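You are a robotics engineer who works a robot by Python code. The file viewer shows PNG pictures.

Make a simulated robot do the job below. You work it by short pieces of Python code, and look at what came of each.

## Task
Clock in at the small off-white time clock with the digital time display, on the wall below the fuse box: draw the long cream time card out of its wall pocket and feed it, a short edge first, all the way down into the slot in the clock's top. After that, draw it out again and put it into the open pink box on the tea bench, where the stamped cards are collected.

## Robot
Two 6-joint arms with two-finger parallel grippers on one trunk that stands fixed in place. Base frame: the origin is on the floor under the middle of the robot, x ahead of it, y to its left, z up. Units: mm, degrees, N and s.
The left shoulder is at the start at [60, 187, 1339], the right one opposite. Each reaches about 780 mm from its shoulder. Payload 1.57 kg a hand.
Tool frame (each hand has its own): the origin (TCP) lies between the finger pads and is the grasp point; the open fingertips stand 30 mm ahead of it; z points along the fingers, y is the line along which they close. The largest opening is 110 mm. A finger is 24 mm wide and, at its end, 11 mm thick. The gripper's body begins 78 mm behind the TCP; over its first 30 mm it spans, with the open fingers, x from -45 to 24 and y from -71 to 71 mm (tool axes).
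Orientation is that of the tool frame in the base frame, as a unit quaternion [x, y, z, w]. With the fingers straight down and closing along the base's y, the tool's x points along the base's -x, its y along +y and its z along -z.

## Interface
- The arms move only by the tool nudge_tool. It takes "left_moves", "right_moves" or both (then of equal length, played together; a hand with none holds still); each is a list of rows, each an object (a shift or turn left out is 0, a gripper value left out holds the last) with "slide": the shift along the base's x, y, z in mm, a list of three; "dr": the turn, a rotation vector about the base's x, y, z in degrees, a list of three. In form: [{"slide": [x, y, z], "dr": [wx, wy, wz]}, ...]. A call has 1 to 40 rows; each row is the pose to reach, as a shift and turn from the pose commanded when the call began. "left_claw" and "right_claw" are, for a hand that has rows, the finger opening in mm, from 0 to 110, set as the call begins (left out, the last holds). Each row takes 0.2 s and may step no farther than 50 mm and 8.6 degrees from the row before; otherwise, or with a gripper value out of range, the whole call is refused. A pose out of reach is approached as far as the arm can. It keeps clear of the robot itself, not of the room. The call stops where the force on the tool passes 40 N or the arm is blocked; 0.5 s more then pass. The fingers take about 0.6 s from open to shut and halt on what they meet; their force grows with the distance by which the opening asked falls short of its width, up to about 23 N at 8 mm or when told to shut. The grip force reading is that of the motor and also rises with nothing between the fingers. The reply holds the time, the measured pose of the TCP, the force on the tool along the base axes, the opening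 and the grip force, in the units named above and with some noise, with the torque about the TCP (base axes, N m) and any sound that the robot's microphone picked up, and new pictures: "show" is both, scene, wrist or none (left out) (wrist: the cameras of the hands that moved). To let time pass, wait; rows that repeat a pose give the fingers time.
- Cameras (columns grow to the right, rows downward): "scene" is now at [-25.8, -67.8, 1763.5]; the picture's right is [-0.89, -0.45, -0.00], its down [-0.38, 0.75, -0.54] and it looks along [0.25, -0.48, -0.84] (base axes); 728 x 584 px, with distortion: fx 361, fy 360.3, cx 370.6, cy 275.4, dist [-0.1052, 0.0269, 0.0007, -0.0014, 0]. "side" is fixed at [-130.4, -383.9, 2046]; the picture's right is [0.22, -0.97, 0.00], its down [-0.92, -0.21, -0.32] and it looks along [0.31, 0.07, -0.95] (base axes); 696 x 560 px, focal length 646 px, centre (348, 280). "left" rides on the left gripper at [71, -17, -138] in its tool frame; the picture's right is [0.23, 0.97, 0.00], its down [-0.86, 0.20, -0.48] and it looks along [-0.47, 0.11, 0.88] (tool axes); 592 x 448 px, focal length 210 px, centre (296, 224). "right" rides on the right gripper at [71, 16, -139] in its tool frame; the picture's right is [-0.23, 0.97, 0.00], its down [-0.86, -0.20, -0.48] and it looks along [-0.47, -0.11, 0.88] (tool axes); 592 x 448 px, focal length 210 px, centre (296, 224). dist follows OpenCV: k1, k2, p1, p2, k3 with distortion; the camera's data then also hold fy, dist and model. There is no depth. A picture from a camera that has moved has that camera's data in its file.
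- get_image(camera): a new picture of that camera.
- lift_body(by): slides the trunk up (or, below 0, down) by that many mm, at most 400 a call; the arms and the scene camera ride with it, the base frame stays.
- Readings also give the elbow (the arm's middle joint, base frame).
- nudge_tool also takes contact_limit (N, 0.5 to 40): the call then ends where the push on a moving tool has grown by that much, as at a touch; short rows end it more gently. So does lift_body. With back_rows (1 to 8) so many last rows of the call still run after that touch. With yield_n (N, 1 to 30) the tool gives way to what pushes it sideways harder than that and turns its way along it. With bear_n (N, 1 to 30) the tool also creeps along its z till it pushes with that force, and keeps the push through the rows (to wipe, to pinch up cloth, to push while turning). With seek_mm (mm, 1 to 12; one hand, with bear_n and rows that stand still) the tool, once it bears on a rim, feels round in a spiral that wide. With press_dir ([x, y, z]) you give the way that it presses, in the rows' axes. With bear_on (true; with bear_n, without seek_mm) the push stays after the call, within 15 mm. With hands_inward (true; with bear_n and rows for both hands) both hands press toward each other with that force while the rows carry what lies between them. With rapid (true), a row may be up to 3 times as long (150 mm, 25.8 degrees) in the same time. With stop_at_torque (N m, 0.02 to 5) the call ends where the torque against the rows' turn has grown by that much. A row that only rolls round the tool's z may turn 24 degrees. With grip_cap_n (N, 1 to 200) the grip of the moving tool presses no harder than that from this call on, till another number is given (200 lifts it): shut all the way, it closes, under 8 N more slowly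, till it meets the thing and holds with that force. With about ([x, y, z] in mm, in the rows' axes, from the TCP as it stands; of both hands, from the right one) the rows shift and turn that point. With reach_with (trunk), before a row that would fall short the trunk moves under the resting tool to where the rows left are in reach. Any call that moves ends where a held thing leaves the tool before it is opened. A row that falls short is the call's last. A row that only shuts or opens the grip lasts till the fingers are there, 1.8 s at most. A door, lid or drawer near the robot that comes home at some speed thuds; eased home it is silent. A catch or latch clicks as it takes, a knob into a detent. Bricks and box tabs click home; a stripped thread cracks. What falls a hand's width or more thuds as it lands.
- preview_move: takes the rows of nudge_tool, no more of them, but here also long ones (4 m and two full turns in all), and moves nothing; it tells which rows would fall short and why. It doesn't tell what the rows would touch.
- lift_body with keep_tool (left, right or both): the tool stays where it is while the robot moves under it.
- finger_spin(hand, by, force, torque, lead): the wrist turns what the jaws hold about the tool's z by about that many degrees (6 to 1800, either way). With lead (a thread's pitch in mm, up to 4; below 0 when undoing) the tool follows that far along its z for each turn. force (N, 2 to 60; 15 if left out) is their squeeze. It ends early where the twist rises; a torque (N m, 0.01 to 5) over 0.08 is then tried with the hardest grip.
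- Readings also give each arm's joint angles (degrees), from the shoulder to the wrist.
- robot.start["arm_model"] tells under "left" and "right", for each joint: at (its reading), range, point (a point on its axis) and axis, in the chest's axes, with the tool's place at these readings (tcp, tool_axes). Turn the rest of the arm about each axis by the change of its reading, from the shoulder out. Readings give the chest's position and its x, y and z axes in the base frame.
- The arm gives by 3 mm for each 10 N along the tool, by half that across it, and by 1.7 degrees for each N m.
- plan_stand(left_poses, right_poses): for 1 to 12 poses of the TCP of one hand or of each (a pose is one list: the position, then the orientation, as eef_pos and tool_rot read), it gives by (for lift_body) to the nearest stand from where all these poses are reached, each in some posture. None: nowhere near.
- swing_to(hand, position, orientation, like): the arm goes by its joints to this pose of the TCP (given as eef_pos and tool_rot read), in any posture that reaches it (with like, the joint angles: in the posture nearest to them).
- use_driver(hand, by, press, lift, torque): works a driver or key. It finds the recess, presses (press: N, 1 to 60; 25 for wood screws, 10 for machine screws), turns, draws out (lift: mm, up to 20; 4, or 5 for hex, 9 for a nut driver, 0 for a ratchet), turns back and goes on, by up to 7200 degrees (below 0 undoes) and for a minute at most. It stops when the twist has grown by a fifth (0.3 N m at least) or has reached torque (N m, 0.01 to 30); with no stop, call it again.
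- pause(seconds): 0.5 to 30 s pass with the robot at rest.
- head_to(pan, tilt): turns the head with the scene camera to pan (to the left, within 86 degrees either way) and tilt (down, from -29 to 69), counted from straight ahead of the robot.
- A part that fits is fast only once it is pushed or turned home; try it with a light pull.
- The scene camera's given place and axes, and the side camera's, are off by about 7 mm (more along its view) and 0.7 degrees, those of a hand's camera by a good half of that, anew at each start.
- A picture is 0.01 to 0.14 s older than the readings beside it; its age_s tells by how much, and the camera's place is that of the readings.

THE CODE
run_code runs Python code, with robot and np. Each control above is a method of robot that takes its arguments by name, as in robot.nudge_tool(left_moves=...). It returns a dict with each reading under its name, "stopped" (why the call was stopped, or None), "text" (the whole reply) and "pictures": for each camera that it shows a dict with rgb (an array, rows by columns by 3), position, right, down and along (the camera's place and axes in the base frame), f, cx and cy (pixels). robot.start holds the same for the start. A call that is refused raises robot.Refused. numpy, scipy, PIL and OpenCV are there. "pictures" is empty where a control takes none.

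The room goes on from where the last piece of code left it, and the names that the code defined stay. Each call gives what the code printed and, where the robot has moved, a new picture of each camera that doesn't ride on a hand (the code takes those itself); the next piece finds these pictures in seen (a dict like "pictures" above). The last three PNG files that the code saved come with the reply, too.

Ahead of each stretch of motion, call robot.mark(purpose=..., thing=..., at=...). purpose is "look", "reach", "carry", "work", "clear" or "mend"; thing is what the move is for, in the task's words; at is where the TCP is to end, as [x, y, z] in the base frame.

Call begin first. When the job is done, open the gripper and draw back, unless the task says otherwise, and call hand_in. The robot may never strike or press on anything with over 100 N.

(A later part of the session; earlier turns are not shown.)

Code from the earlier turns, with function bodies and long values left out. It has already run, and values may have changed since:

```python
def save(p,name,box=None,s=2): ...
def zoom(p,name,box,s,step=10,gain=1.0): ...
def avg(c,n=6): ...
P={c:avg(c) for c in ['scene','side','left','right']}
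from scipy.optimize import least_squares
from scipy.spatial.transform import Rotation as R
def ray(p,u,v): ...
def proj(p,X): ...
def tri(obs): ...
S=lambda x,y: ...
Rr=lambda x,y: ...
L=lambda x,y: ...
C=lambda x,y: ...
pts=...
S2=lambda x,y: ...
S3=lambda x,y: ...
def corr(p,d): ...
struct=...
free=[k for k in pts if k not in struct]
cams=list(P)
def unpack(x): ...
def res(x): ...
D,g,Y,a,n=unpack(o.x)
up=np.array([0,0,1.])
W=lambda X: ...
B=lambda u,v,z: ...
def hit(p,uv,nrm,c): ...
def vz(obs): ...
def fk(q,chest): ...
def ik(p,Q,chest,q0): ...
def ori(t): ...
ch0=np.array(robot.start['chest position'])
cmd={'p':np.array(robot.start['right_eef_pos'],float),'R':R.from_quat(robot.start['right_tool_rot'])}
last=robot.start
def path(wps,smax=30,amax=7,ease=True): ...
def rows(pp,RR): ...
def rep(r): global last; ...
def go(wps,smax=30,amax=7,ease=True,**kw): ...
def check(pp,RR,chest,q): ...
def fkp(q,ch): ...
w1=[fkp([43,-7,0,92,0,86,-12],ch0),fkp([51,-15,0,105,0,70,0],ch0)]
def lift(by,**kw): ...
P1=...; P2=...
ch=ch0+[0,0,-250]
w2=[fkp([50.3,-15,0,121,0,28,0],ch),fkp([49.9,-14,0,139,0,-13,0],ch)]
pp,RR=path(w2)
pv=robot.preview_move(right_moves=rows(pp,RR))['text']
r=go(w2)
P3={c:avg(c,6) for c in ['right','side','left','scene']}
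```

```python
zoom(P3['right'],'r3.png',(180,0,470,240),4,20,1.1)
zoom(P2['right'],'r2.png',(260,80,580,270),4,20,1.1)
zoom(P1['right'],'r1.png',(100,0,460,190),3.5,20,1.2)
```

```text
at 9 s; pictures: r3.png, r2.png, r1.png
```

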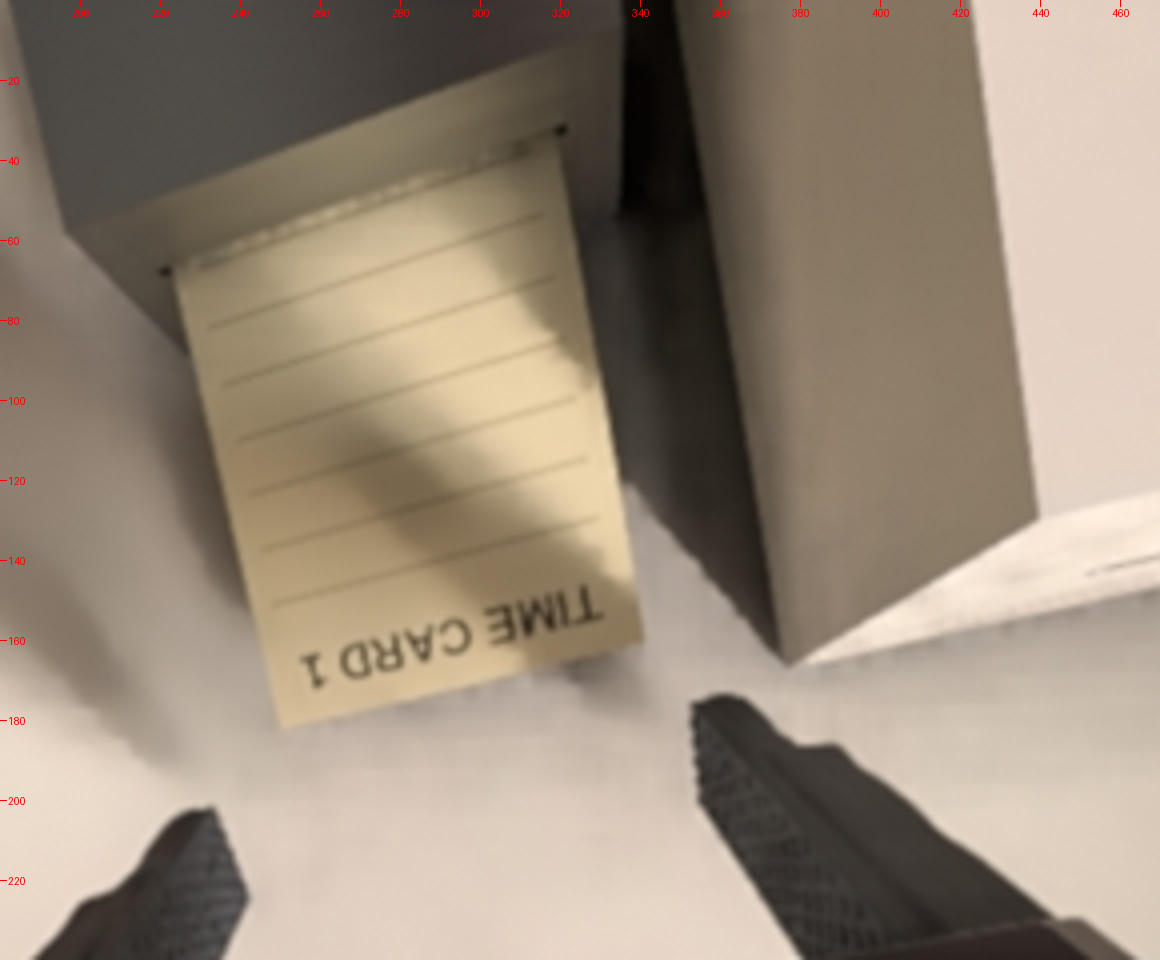

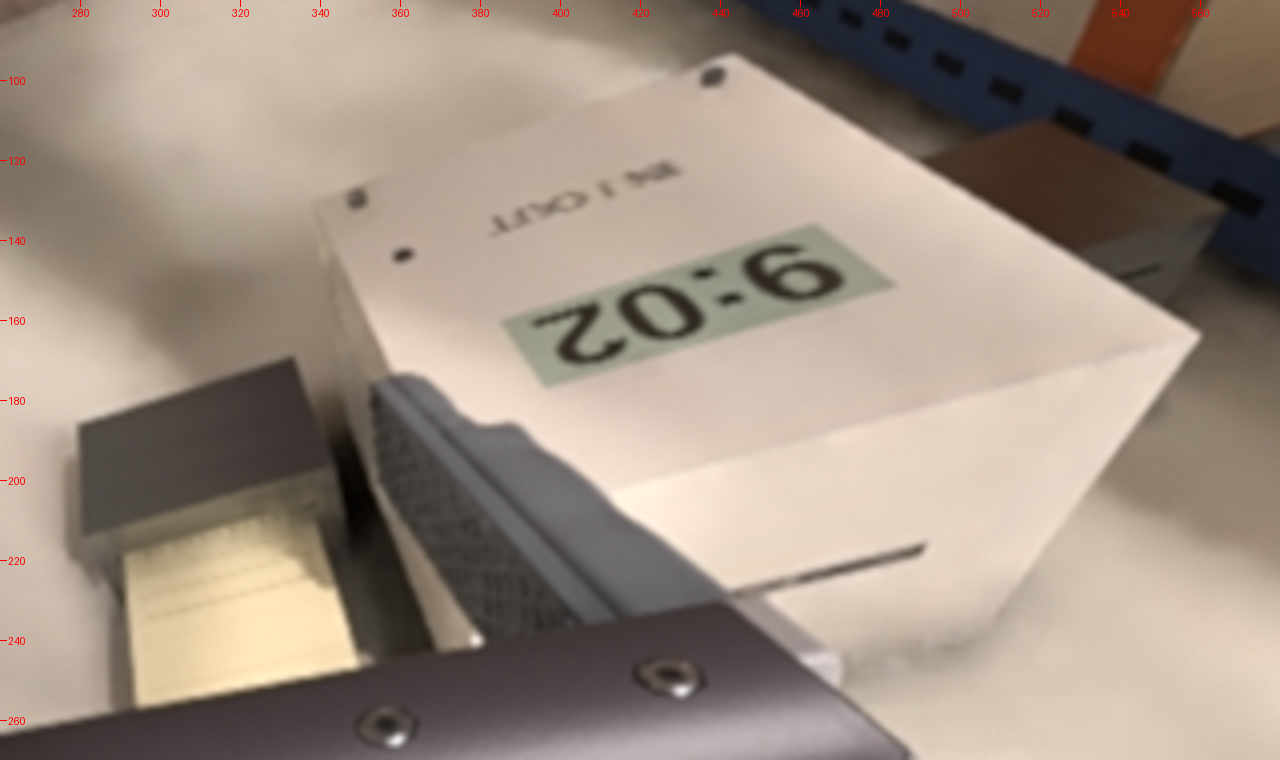

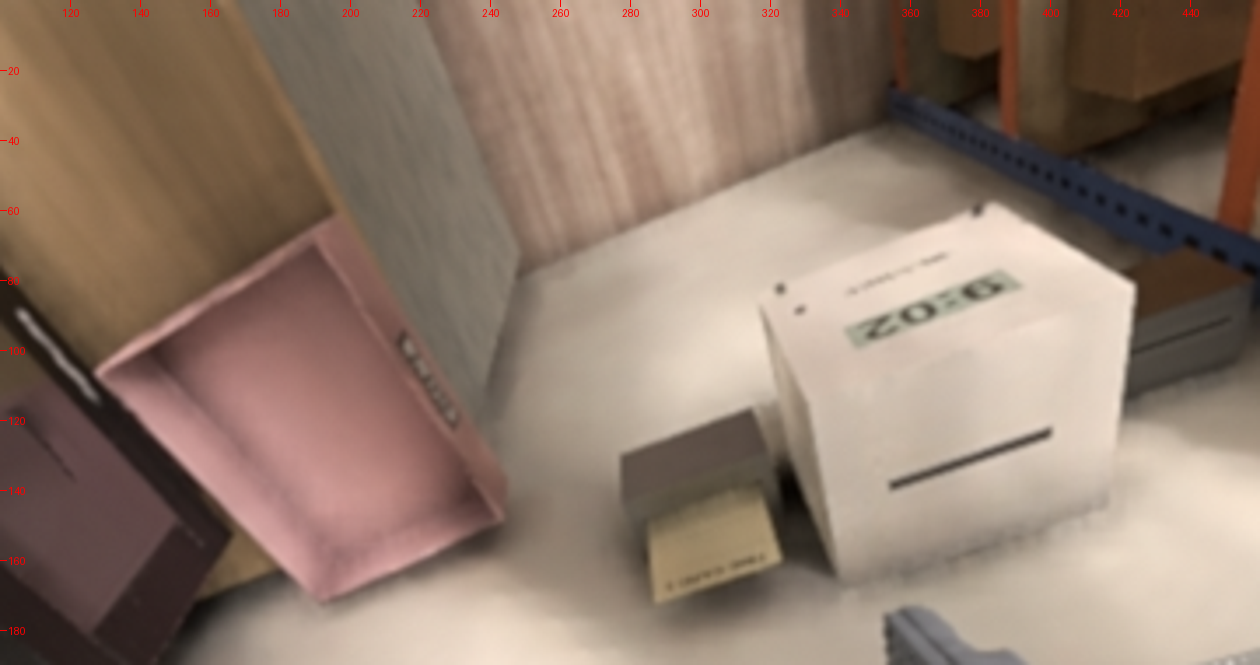

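```python
V={'scene':P['scene'],'side':P['side'],'left':P['left'],'right':P['right'],'r1':P1['right'],'r2':P2['right'],'r3':P3['right']}
mount={'scene':'scene','side':'side','left':'left','right':'right','r1':'right','r2':'right','r3':'right'}
R1=lambda x,y:('r1',(100+x/3.5,y/3.5)); R2=lambda x,y:('r2',(260+x/4,80+y/4)); R3=lambda x,y:('r3',(180+x/4,y/4))
ob={k:list(v) for k,v in pts.items()}
for k,v in {'slotL':[R1(1052,432),R2(925,548)],'slotR':[R1(890,487),R3(1086,575)],'clkFL':[R1(1135,285),R2(1202,335)],'clkFR':[R3(1040,517)],'clkBR':[R1(839,588),R3(790,667)],'clkFRb':[R1(757,296),R2(312,204)],
 'clkFLb':[R1(995,201),R2(735,52)],'screwR':[R1(780,289),R2(357,198)],'screwL':[R1(978,210),R2(713,76)],'cardTL':[R1(782,561),R3(645,641)],'cardTR':[R1(654,604),R3(281,729)],
 'cardBR':[R2(123,553),R3(171,268)],'cardBL':[R3(555,133)],'pocFR':[R2(82,535),R3(66,232)],'pocFRb':[R1(620,456),R2(77,425)],'pocFLb':[R1(752,408),R2(294,356)],'pocBL':[R3(619,216)],
 'pinkA':[R1(505,520)],'pinkB':[R1(322,603),('r2',(333/2,461/2))],'pinkC':[R1(95,373),('r2',(124/2,319/2))],'pinkD':[R1(320,232),('r2',(299/2,217/2))]}.items(): ob[k]=ob.get(k,[])+v
struct.update({'clkFLb':('cl','cf','cb'),'pocBL':('pl','wall','pt'),'cardBR':('kr2','kn2','pt'),'cardBL':('kl2','kn2','pt')})
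g0=dict(g); g0.update(kn2=g['kn'],kr2=g['kr'],kl2=g['kl'],fw=9,fz=30)
def corrm(p,d):
    M=np.c_[p['right'],p['down'],p['along']]; return corr(p,np.r_[M@d[:3],M@d[3:]])
def meanpose(k=10):
    rs=[robot.get_image(camera='right') for i in range(k)]
    return rs
rs=meanpose(1); print(rs[0].keys())
tp3=np.array(last['right_eef_pos']); tR3=R.from_quat(last['right_tool_rot'])
ftips=[((1,-1),R3(214,806)),((-1,-1),R3(249,899)),((1,1),R3(691,705)),((-1,1),R3(700,803))]
def unpack2(x):
    D={c:x[6*i:6*i+6] for i,c in enumerate(cams)}; i=24
    E={c:x[i+6*j:i+6*j+6] for j,c in enumerate(V)}; i+=6*len(V)
    g=dict(zip(g0,x[i:i+len(g0)])); f=x[i+len(g0):].reshape(-1,3)
    t=np.radians(g['th']); a=np.array([np.cos(t),np.sin(t),0]); n=np.array([np.sin(t),-np.cos(t),0])
    Y={k:g[s[0]]*a+g[s[1]]*n+[0,0,g[s[2]]] for k,s in struct.items()}; Y.update(zip(free,f))
    return D,E,g,Y,a,n
def res2(x,show=False):
    D,E,g,Y,a,n=unpack2(x); r=[]
    Vc={c:corrm(V[c],D[mount[c]]+E[c]) for c in V}
    for k,o in ob.items():
        e=[(proj(Vc[c],Y[k])-uv) for c,uv in o]
        if show: print(k,[(c,np.round(q,1).tolist()) for (c,_),q in zip(o,e)])
        r+=list(np.ravel(e)/(1.0 if 'pink' in k or k=='clkBL' else 0.4))
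    pm=corrm(V['r3'],D['right'])
    for (sx,sy),(c,uv) in ftips:
        e=proj(pm,tp3+tR3.apply([sx*g['fw'],sy*50,g['fz']]))-uv; r+=list(e/0.8)
        if show: print('tip',e)
    r+=[(g['fz']-30)/1.5,((g['kl']-g['kr'])-(g['kl2']-g['kr2']))/.05]
    for c in cams:
        s=1 if c in('scene','side') else .55
        r+=list(D[c][:3]/(5*s))+list(D[c][3:]/(.45*s))
    for c in V: r+=list(E[c][:3]/.6)+list(E[c][3:]/.1)
    return np.array(r)
x0=np.r_[np.zeros(24+6*len(V)),list(g0.values()),np.concatenate([Y[k] for k in free])]
o=least_squares(res2,x0,loss='soft_l1',x_scale='jac'); D,E,g,Y,a,n=unpack2(o.x); res2(o.x,True)
print(o.cost,{k:round(float(v),1) for k,v in g.items()}); print({c:np.round(D[c],2).tolist() for c in D});print({c:np.round(E[c],2).tolist() for c in E})
for k in free: print(k,W(Y[k]))
print(W(tp3),W(cmd['p']))
```

```text
dict_keys(['stopped', 'text', 'taken', 'pictures'])
slotL [('side', [0.1, -0.1]), ('right', [-0.0, -0.0]), ('left', [0.2, 0.1]), ('scene', [0.1, -0.2]), ('r1', [0.0, 0.0]), ('r2', [-0.0, 0.3])]
slotR [('side', [0.2, 0.2]), ('right', [-0.2, -0.2]), ('left', [0.2, -0.0]), ('scene', [0.3, -0.5]), ('r1', [-0.6, 0.0]), ('r3', [0.2, -0.7])]
clkFL [('side', [-0.0, -0.1]), ('right', [-0.0, 0.1]), ('left', [0.0, -0.2]), ('scene', [-0.4, 0.4]), ('r1', [-0.1, 0.1]), ('r2', [-0.2, -0.5])]
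clkFR [('side', [-0.4, -0.3]), ('left', [-0.1, 0.4]), ('r3', [-0.1, 0.3])]
clkBR [('side', [0.0, -0.4]), ('right', [-0.8, 0.4]), ('left', [0.1, -0.1]), ('r1', [1.2, 0.1]), ('r3', [-0.4, 0.1])]
clkBL [('side', [-1.5, 0.2]), ('right', [0.0, 0.5]), ('left', [-1.9, 0.4]), ('scene', [-0.4, 2.1])]
clkFRb [('side', [0.0, -0.0]), ('right', [-0.1, -0.3]), ('left', [-0.1, 0.4]), ('r1', [-0.0, -0.2]), ('r2', [-0.0, -0.8])]
screwR [('side', [0.1, 0.1]), ('right', [0.3, 0.1]), ('left', [-0.1, 0.0]), ('r1', [0.1, -0.1]), ('r2', [-0.1, 0.1])]
screwL [('side', [0.2, 0.1]), ('left', [0.0, 0.1]), ('scene', [0.3, -0.0]), ('r1', [0.0, 0.3]), ('r2', [0.2, -0.3])]
cardTL [('side', [0.1, -0.1]), ('right', [-0.6, -0.6]), ('left', [0.1, -0.4]), ('r1', [-0.2, 0.2]), ('r3', [0.5, 0.1])]
cardTR [('side', [0.2, 0.1]), ('right', [0.1, 0.4]), ('r1', [0.2, -0.3]), ('r3', [-0.1, -0.1])]
cardBR [('side', [-1.8, 1.3]), ('right', [0.1, 0.1]), ('left', [0.1, 0.0]), ('r2', [0.0, 1.4]), ('r3', [0.1, 0.8])]
cardBL [('side', [-0.2, 1.6]), ('right', [0.8, 0.6]), ('r3', [0.0, 0.0])]
pocFR [('side', [0.2, -0.1]), ('right', [-0.3, -0.1]), ('left', [-0.3, -0.3]), ('r2', [0.1, 0.5]), ('r3', [0.1, -0.2])]
pocFRb [('side', [0.0, -0.4]), ('right', [0.0, -0.2]), ('left', [-0.1, 0.1]), ('r1', [0.1, -0.2]), ('r2', [0.2, -0.1])]
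pocFLb [('side', [-0.2, -0.0]), ('right', [0.5, -0.2]), ('r1', [0.3, -0.4]), ('r2', [-0.0, 0.2])]
pinkA [('side', [0.2, -0.3]), ('right', [-1.4, -0.2]), ('scene', [-1.2, 1.5]), ('r1', [-0.3, -0.1])]
pinkB [('side', [-0.0, 0.3]), ('right', [0.4, 0.6]), ('scene', [-0.7, -0.7]), ('r1', [-0.4, -0.2]), ('r2', [-0.6, -0.0])]
pinkC [('side', [0.3, -0.1]), ('scene', [-0.0, 0.1]), ('r1', [0.3, -0.2]), ('r2', [-0.2, -0.1])]
pinkD [('side', [0.3, -0.4]), ('right', [0.6, 0.8]), ('scene', [0.1, 0.4]), ('r1', [-0.5, 1.3]), ('r2', [-0.6, -0.5])]
clkFLb [('r1', [-0.2, 0.1]), ('r2', [0.2, 0.3])]
pocBL [('r3', [-0.6, -2.1])]
tip [0.5 0.4]
tip [ 0.7 -0.4]
tip [-0.5 -0.3]
tip [-0.2  0.5]
60.14317734525188 {'th': 45.1, 'sl': 73.0, 'sr': -16.8, 'sn': 589.6, 'top': 1140.5, 'cl': 108.1, 'cr': -51.5, 'cf': 529.5, 'wall': 647.2, 'cb': 952.1, 'kl': -84.2, 'kr': -168.4, 'kn': 621.0, 'kt': 1130.7, 'pt': 1031.3, 'pr': -180.3, 'pl': -71.9, 'pf': 598.9, 'pb': 953.7, 'kn2': 618.6, 'kr2': -168.6, 'kl2': -84.4, 'fw': 11.1, 'fz': 27.3}
{'scene': [1.26, -0.39, -0.54, 0.05, -0.02, -0.24], 'side': [0.1, -0.72, -1.96, -0.37, 0.03, -0.03], 'left': [-0.13, 0.31, 0.69, 0.05, -0.23, -0.08], 'right': [1.02, 3.65, 2.73, 0.12, 0.23, -0.3]}
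{'scene': [0.02, -0.01, -0.01, 0.0, -0.0, -0.01], 'side': [0.0, -0.01, -0.03, -0.01, 0.0, -0.0], 'left': [-0.01, 0.01, 0.03, 0.01, -0.03, -0.01], 'right': [-0.14, 0.18, -0.0, -0.05, 0.02, 0.02], 'r1': [-0.02, -0.17, 0.18, 0.04, -0.02, 0.02], 'r2': [-0.08, 0.1, -0.26, -0.02, -0.02, -0.01], 'r3': [0.06, -0.09, -0.13, 0.07, 0.03, -0.06]}
screwR [-36.7 526.2 968.1]
screwL [ 93.  527.1 966.5]
pinkA [-298.7  626.   929.8]
pinkB [-494.9  640.3  930.2]
pinkC [-515.   424.7  930.2]
pinkD [-316.5  408.8  927.5]
[-127.3  584.1 1166.9] [-127.1  586.2 1166.7]
at 9 s; pictures: none, as the robot has not moved
```

```python
G=B(-126.3,608.5,1118.5)
robot.mark(purpose='reach',thing='time card',at=G.tolist())
w=[(G,ori(20))]
pp,RR=path(w,12,3); q=check(pp,RR,ch,np.array(last['right_joint angles']))
pv=robot.preview_move(right_moves=rows(pp,RR))['text']; print(pv)
assert 'every row' in pv
r=go(w,12,3,contact_limit=6)
P4={c:avg(c,6) for c in ['right','side','left','scene']}
save(P4['right'],'right.png',None,2)
zoom(P4['side'],'side.png',(390,130,560,300),6,20,1.2)
zoom(P4['left'],'left.png',(0,100,200,320),4,20,1.2)
```

```text
[-127.   588.7 1161.1] [ 50.5 -12.8   0.  139.6  -4.2 -15.1   3.6] 0.0 tip v 626.0 body v 539.0 z 1232.0
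[-126.9  592.7 1152.6] [ 51.4 -10.8   0.  140.5  -8.7 -18.4   7.2] 0.0 tip v 629.0 body v 541.0 z 1223.0
[-126.7  597.3 1142.6] [ 52.4  -8.3   0.  141.3 -12.3 -22.4   9.7] 0.0 tip v 632.0 body v 544.0 z 1213.0
[-126.5  602.  1132.6] [ 53.3  -5.7   0.  142.  -14.9 -26.3  11. ] 0.0 tip v 636.0 body v 547.0 z 1202.0
[-126.4  605.9 1124.1] [ 54.1  -3.3   0.  142.4 -16.6 -29.6  11.5] 0.0 tip v 639.0 body v 549.0 z 1193.0
[-126.3  608.5 1118.5] [ 54.6  -1.8   0.  142.7 -17.6 -31.8  11.7] 0.0 tip v 641.0 body v 551.0 z 1187.0
every row is in reach
stopped None t 11.7 W [-126.2  607.2 1118.8] cmdW [-126.3  608.5 1118.5] F [0.3 0.3 0. ] tq [0.02, -0.01, -0.02] grip 99.9 0.0 q [54.6, -2.4, 0.0, 142.9, -17.6, -31.3, 11.7] chest [0.4, -1.3, 1090.4] left [280.5, -3.3, 1175.2] [0.5, -0.1, 0.4]
rot err [ 0.2  0.  -0.1] []
at 12 s; pictures: scene, side, right.png, side.png, left.png
```

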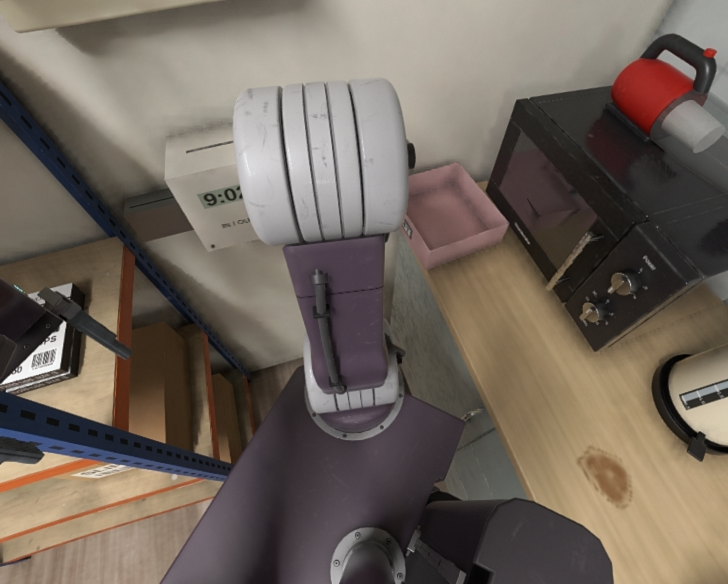

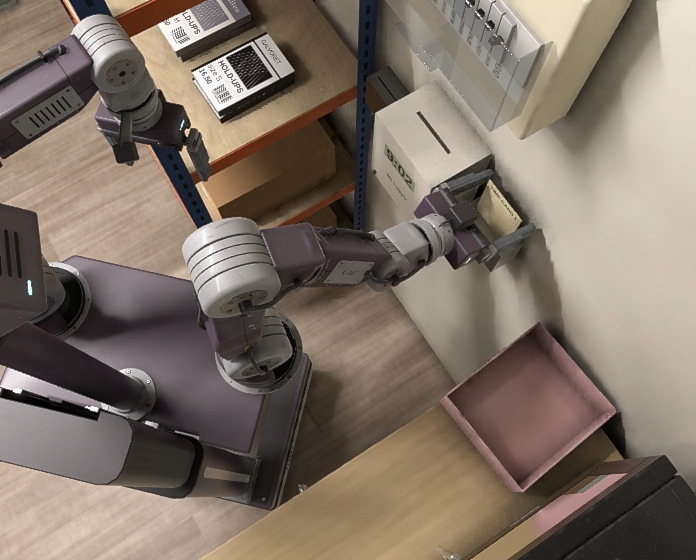

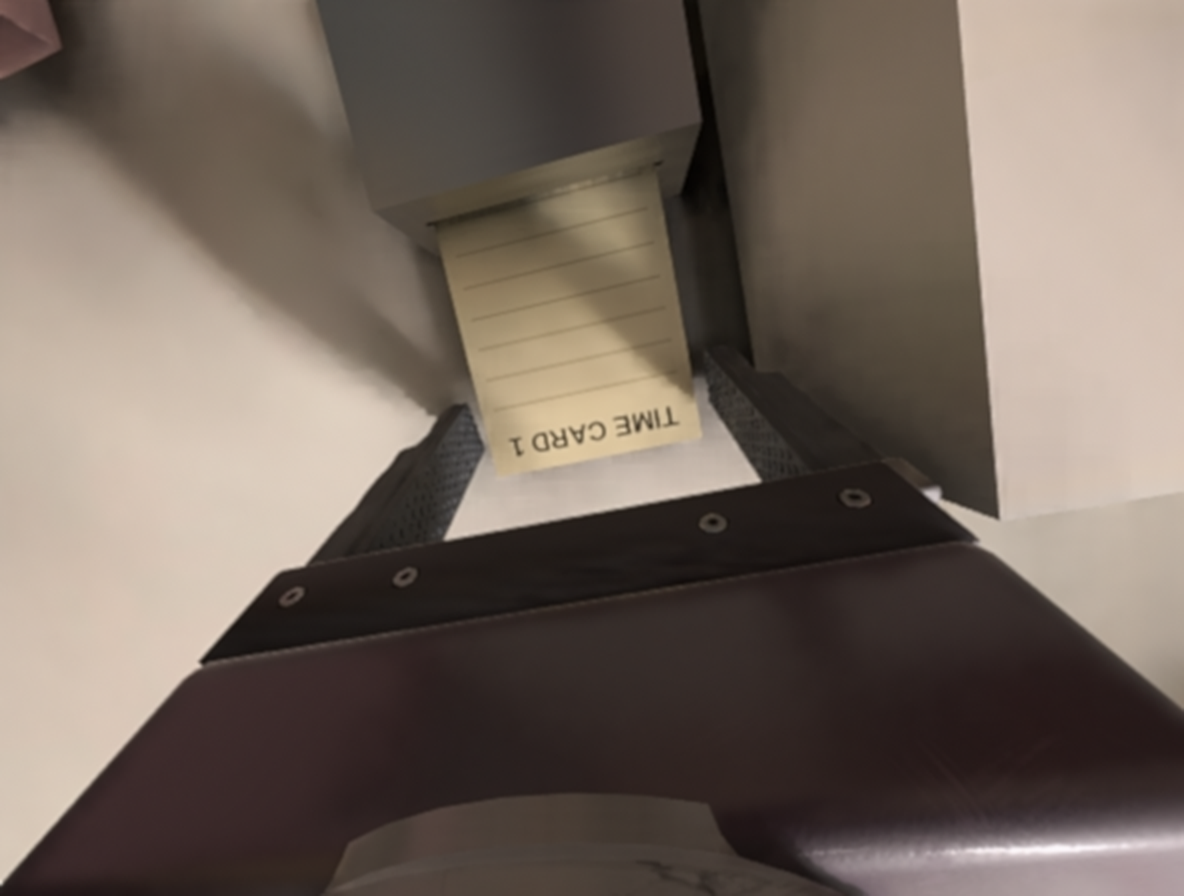

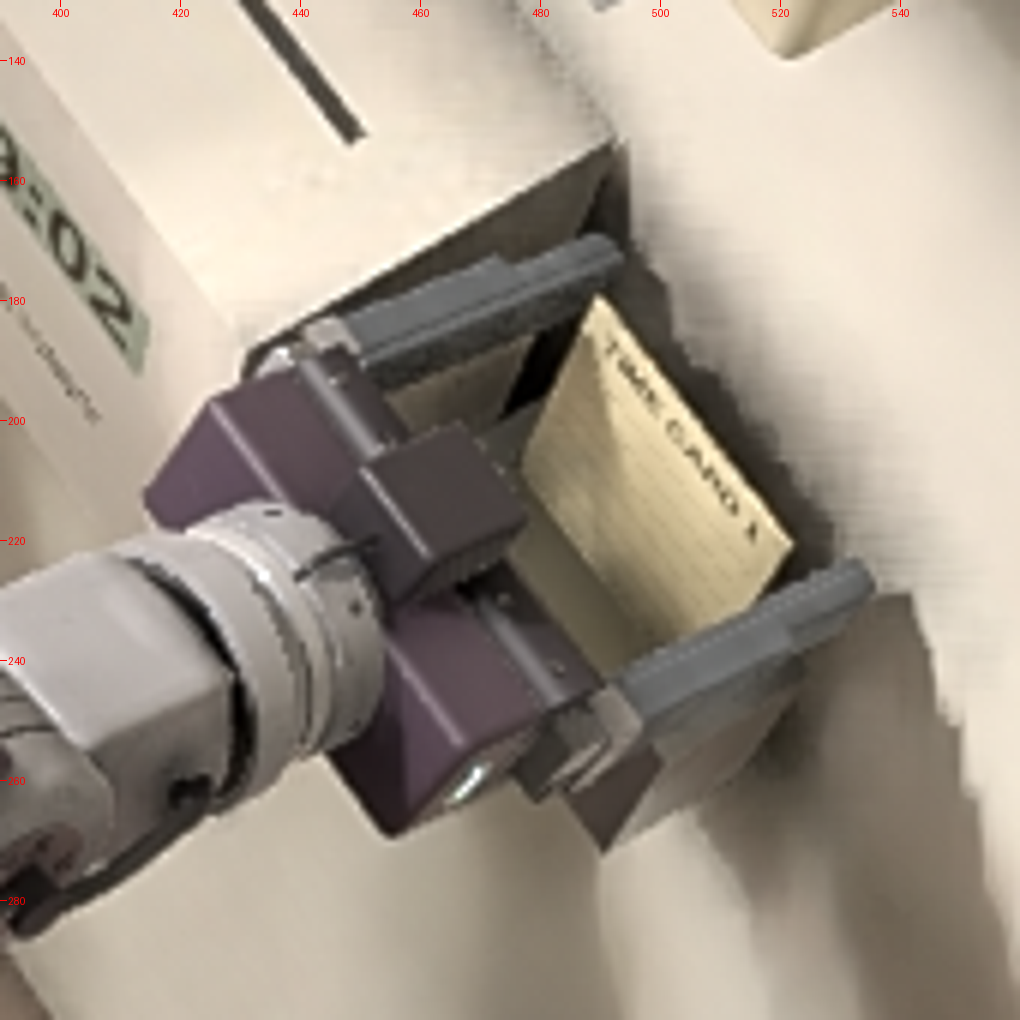

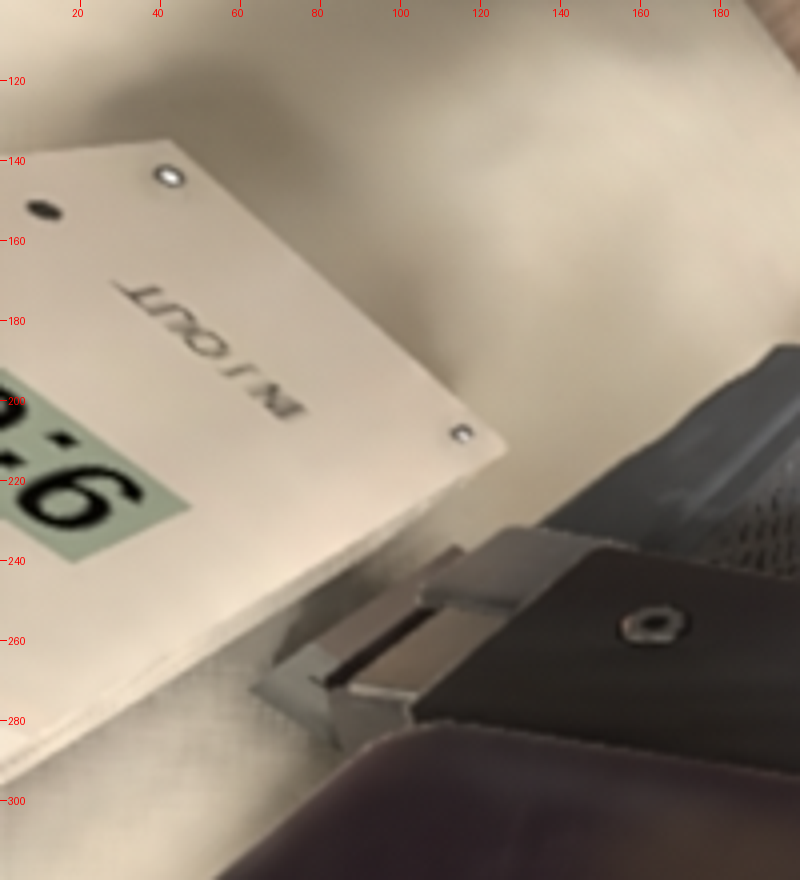

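```python
r=robot.nudge_tool(right_moves=[{}],right_claw=0,grip_cap_n=6); rep(r)
P5={c:avg(c,6) for c in ['right','side']}
save(P5['right'],'right.png',None,2)
zoom(P5['side'],'side.png',(390,130,560,300),6,20,1.2)
```

```text
stopped None t 13.2 W [-125.2  606.9 1117.3] cmdW [-126.3  608.5 1118.5] F [ 0.1 -1.   0.4] tq [-0.02, 0.01, -0.01] grip 83.9 4.2 q [54.5, -2.4, 0.0, 143.0, -17.3, -31.5, 11.6] chest [0.3, -1.2, 1090.4] left [280.4, -3.1, 1175.2] [1.0, -0.1, -0.9]
rot err [ 0.1  0.  -0.1] []
at 13 s; pictures: scene, side, right.png, side.png
```

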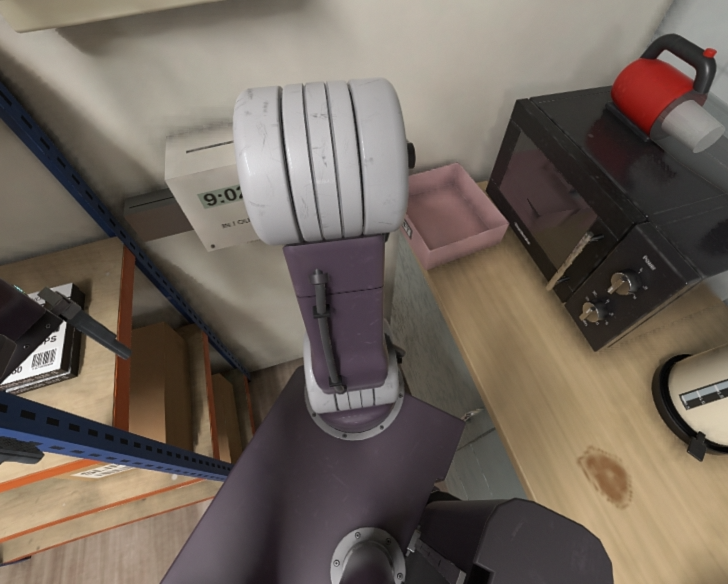

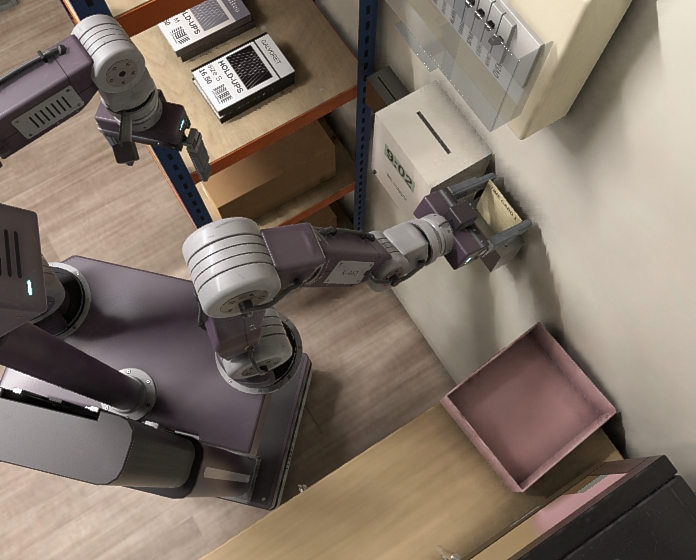

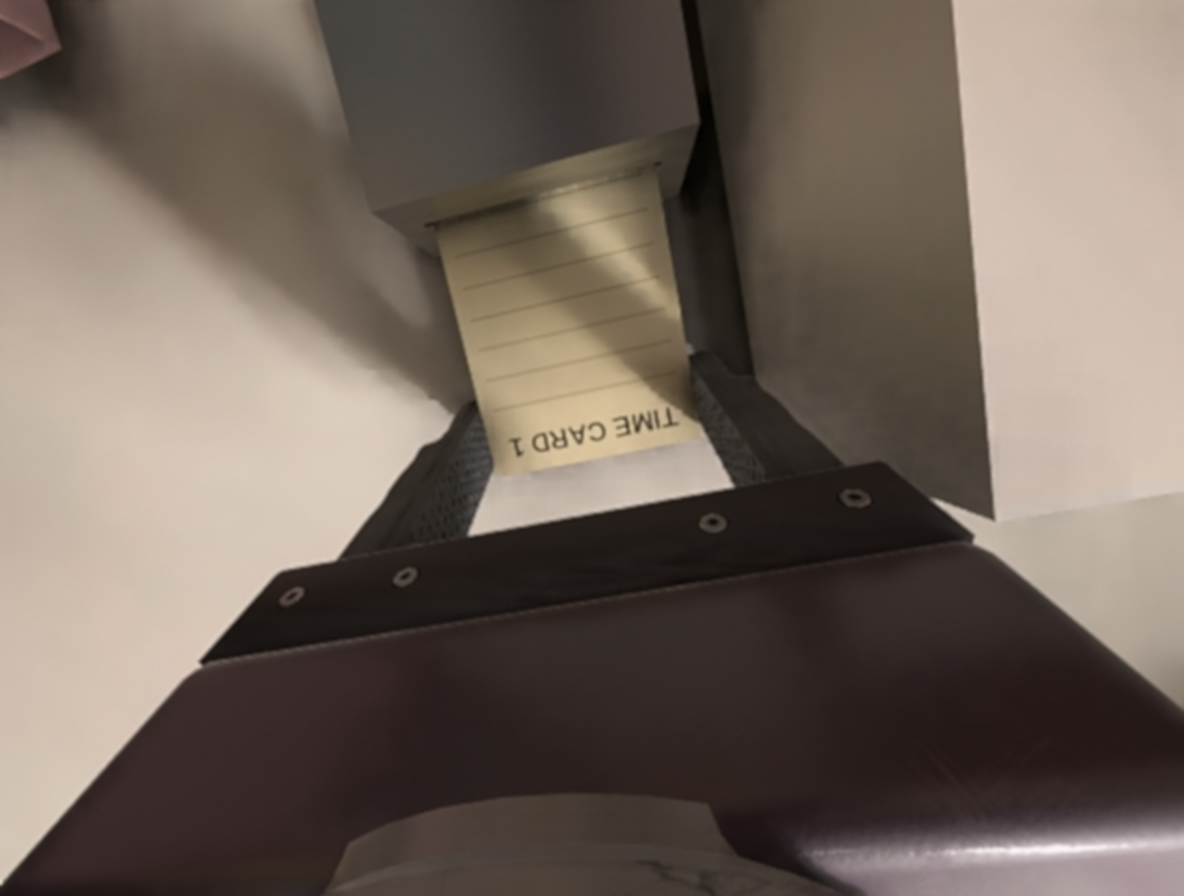

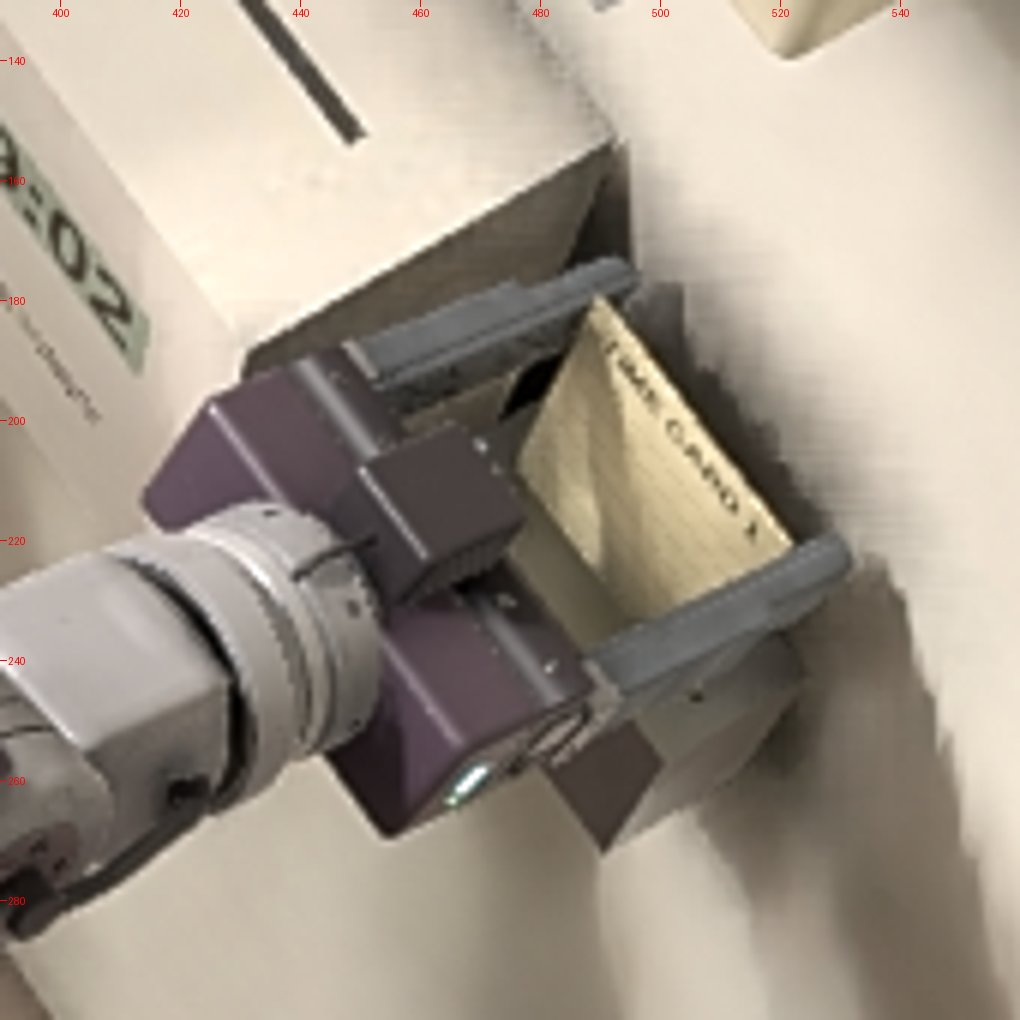

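```python
Pc={c:corrm(V[c],D[mount[c]]+E[c]) for c in V}
print('lid front top',vz([S2(535,272),C(197,458),('right',(26,358.5))]))
lb=vz([S2(408,593),C(412,750),('right',(186,212)),('r1',(100+762/3.5,130+362/3.5))]); print('lid front bot',lb)
print('fuse front bot',vz([S2(545,630),C(440,756)]))
print('lid front bot on v',W(hit(Pc['side'],S2(408,593)[1],n,531)),W(hit(Pc['scene'],C(412,750)[1],n,531)))
robot.mark(purpose='carry',thing='time card',at=(cmd['p']+[0,0,175]).tolist())
r=lift(175)
P6={c:avg(c,6) for c in ['right','side','left','scene']}
save(P6['right'],'right.png',None,2)
zoom(P6['side'],'side.png',(390,60,580,270),5,20,1.2)
zoom(P6['left'],'left.png',(0,80,200,300),4,20,1.2)
```

```text
lid front top (array([ 532.4, 1520.8]), array([ 0.2, -1.1,  0.9]), [-115, 173, -117])
lid front bot (array([ 530.7, 1394.3]), array([ 0. , -1. , -0.2,  1.2]), [-116, 172, -115, -115])
fuse front bot (array([ 578.7, 1351.2]), array([0., 0.]), [-129, 187])
lid front bot on v [-115.7  531.  1393.8] [ 172.6  531.  1392.8]
stopped None t 15.9 W [-125.2  608.4 1291.2] cmdW [-126.3  608.5 1293.5] F [0.3 0.  0.5] tq [-0.01, 0.01, -0.01] grip 83.9 4.0 q [54.4, -2.3, 0.0, 143.2, -17.2, -31.7, 11.5] chest [0.2, -0.6, 1263.2] left [282.4, -3.6, 1350.1] [-0.6, 0.5, 0.2]
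rot err [ 0.1  0.  -0.1] []
at 16 s; pictures: scene, side, right.png, side.png, left.png
```

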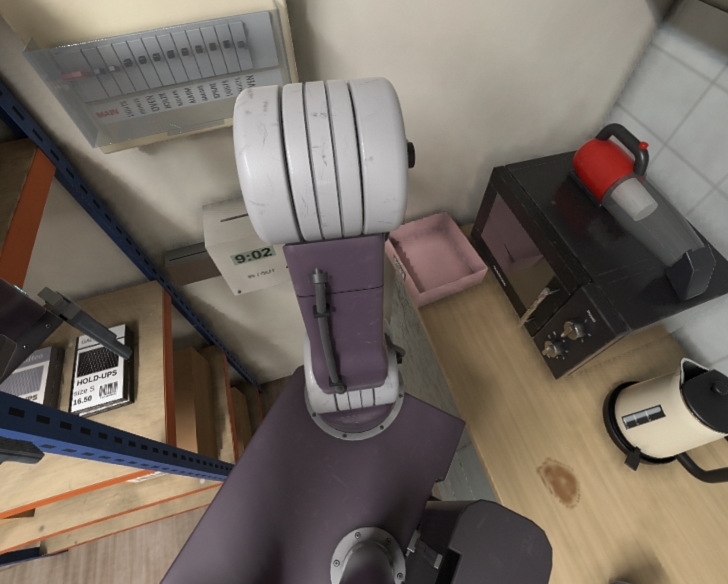

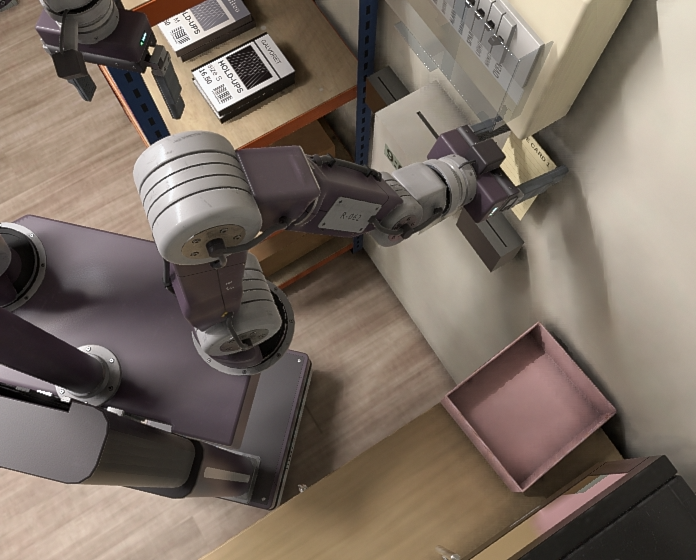

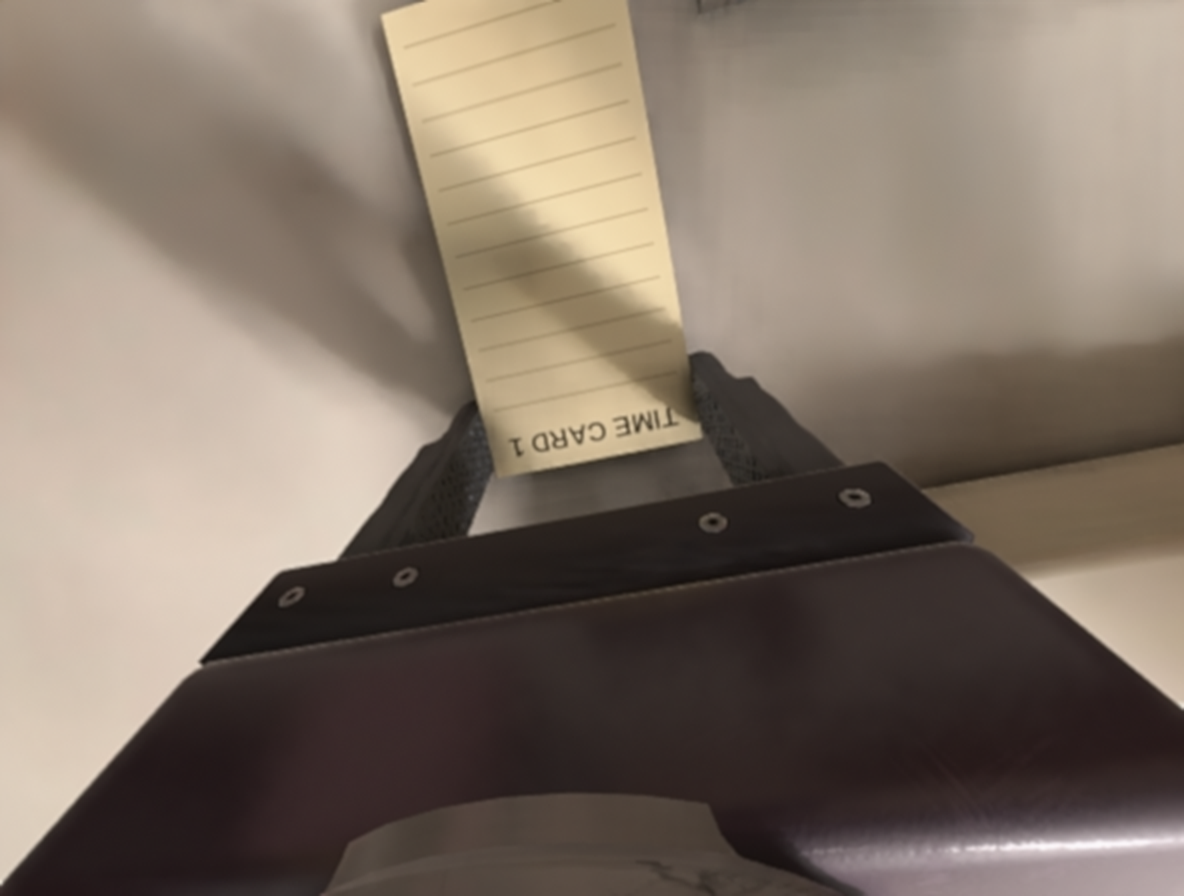

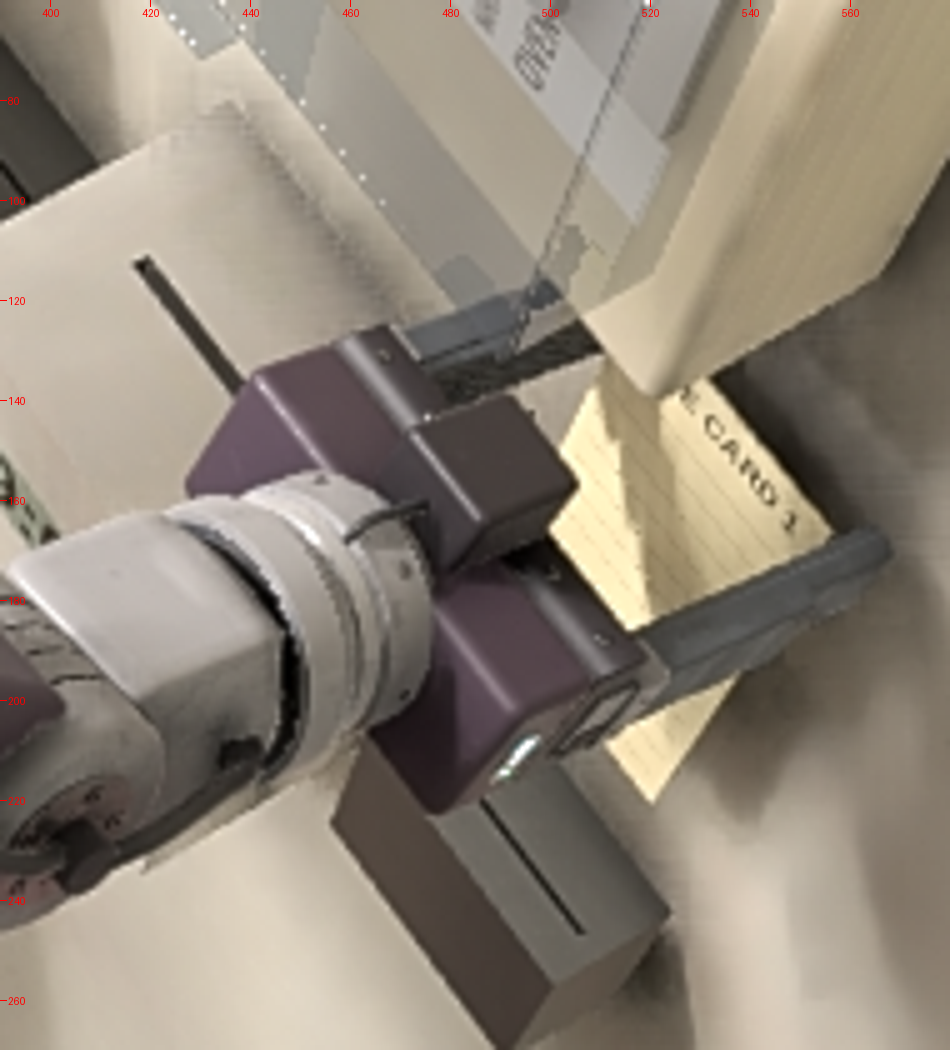

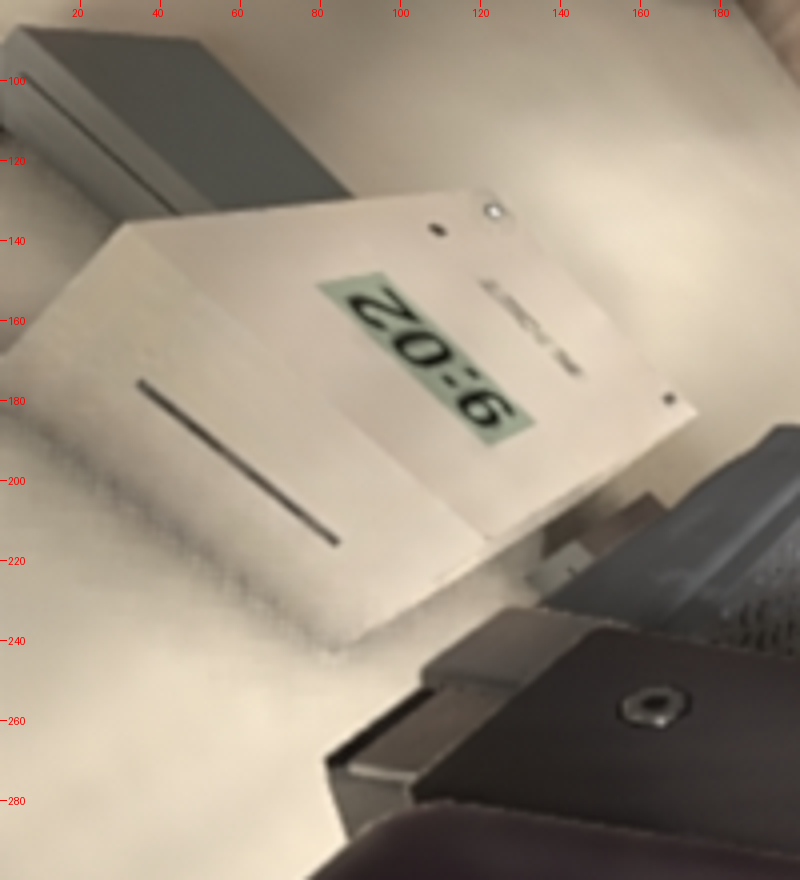

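```python
cr=corrm(P6['right'],D['right']); cs=Pc['side']
KB,e=tri([(cr,(191,7.5)),(cs,(390+652/5,60+803/5))]); print(W(KB),e)
KT=hit(cr,(497/2,477/2),n,621); print(W(KT),W(hit(cr,(702/2,439/2),n,621)),W(hit(cr,(627/2,0),n,W(KB)[1])))
# tool pose from the averaged camera pose
def tool_from_cam(p):
    M=np.c_[p['right'],p['down'],p['along']]; Q=R.from_matrix(M@Mt.T); return p['position']-Q.apply(ct),Q
Rl=R.from_quat(last['right_tool_rot']); p6=P6['right']
Mt=Rl.inv().as_matrix()@np.c_[p6['right'],p6['down'],p6['along']]; ct=np.array([71,16,-139.])
for PP in (P3,P4,P5,P6):
    tp,tR=tool_from_cam(PP['right']); print(W(tp),W((tR*cmd['R'].inv()).as_rotvec(degrees=True)))
print('slot width px',[W(hit(cs,(390+x/5,60+y/5),up,g['top'])) for x,y in[(133,262),(148,254)]])
print('len',np.linalg.norm(KT-KB))
```

```text
[-166.8  618.4 1132.9] [array([-1.3, -1. ]), array([ 0.1, -0.5])]
[-166.9  621.  1303.2] [ -82.8  621.  1304.2] [ -82.3  618.4 1152. ]
[-127.7  584.4 1167. ] [ 1.8  0.1 -5.2]
[-127.2  606.5 1119.5] [ 0.1 -0.  -0.2]
[-124.7  607.7 1118.4] [ 0.1  0.  -0.2]
[-124.9  608.2 1291.2] [ 0.1  0.  -0.1]
slot width px [array([  73.5,  587.1, 1140.5]), array([  73.4,  592.9, 1140.5])]
len 170.35154290465778
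at 16 s; pictures: none, as the robot has not moved
```

```python
c0=cmd['p'].copy()
w=[(c0+B(16,-3,16),ori(19.9)),(c0+B(80,-12,17),ori(19.6)),(c0+B(152.7,-29.9,13),ori(19.3))]
pp,RR=path(w,20,5); q=check(pp,RR,ch0+[0,0,-75],np.array(last['right_joint angles']))
pv=robot.preview_move(right_moves=rows(pp,RR))['text']; print(pv)
assert 'every row' in pv
robot.mark(purpose='carry',thing='time card',at=w[-1][0].tolist())
r=go(w,20,5)
P7={c:avg(c,8) for c in ['right','side','left','scene']}
zoom(P7['right'],'right.png',(160,0,360,100),6,10)
zoom(P7['side'],'side.png',(390,80,490,180),10,10,1.2)
zoom(P7['left'],'left.png',(0,150,110,240),10,10,1.2)
```

```text
[-120.6  607.4 1301.6] [ 53.1  -3.5   0.  142.2 -15.9 -29.4  11.2] 0.0 tip v 640.0 body v 549.0 z 1371.0
[-111.7  605.7 1309.3] [ 50.7  -5.2   0.  141.8 -12.1 -27.    8.9] 0.0 tip v 638.0 body v 548.0 z 1378.0
[ -98.6  603.8 1309.9] [ 47.1  -5.9   0.  142.4  -4.6 -26.7   3.4] 0.0 tip v 636.0 body v 546.0 z 1379.0
[ -81.5  601.6 1310.3] [ 42.2  -6.3   0.  142.8   5.7 -26.8  -4.1] 0.0 tip v 634.0 body v 543.0 z 1379.0
[ -62.2  599.1 1310.5] [ 36.6  -6.4   0.  143.   17.1 -27.6 -12.4] 0.0 tip v 631.0 body v 541.0 z 1379.0
[ -43.2  595.9 1310.5] [ 31.   -6.3   0.  142.9  27.5 -29.3 -19.7] 0.0 tip v 628.0 body v 537.0 z 1379.0
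[ -25.3  592.1 1310.1] [ 25.7  -5.9   0.  142.7  36.4 -31.4 -25.5] 0.0 tip v 624.0 body v 534.0 z 1379.0
[  -8.6  588.2 1309.3] [ 20.9  -5.3   0.  142.4  43.5 -33.8 -29.8] 0.0 tip v 621.0 body v 530.0 z 1378.0
[   6.1  584.4 1308.3] [ 16.7  -4.5   0.  141.9  49.  -36.2 -32.7] 0.0 tip v 617.0 body v 526.0 z 1377.0
[  18.   581.1 1307.3] [ 13.4  -3.7   0.  141.5  53.  -38.1 -34.7] 0.0 tip v 613.0 body v 522.0 z 1376.0
[  26.4  578.6 1306.5] [ 11.1  -3.1   0.  141.1  55.5 -39.5 -35.8] 0.0 tip v 611.0 body v 520.0 z 1375.0
every row is in reach
stopped None t 18.7 W [  27.8  577.1 1305.7] cmdW [  26.4  578.6 1306.5] F [-0.5  0.2 -0.5] tq [0.0, 0.03, -0.01] grip 83.9 3.5 q [10.6, -3.8, 0.0, 141.2, 56.7, -39.2, -37.0] chest [0.2, -0.1, 1263.2] left [282.3, -3.1, 1350.4] [-0.4, 0.3, 0.1]
rot err [ 0.5 -0.1  0.3] []
at 19 s; pictures: scene, side, right.png, side.png, left.png
```

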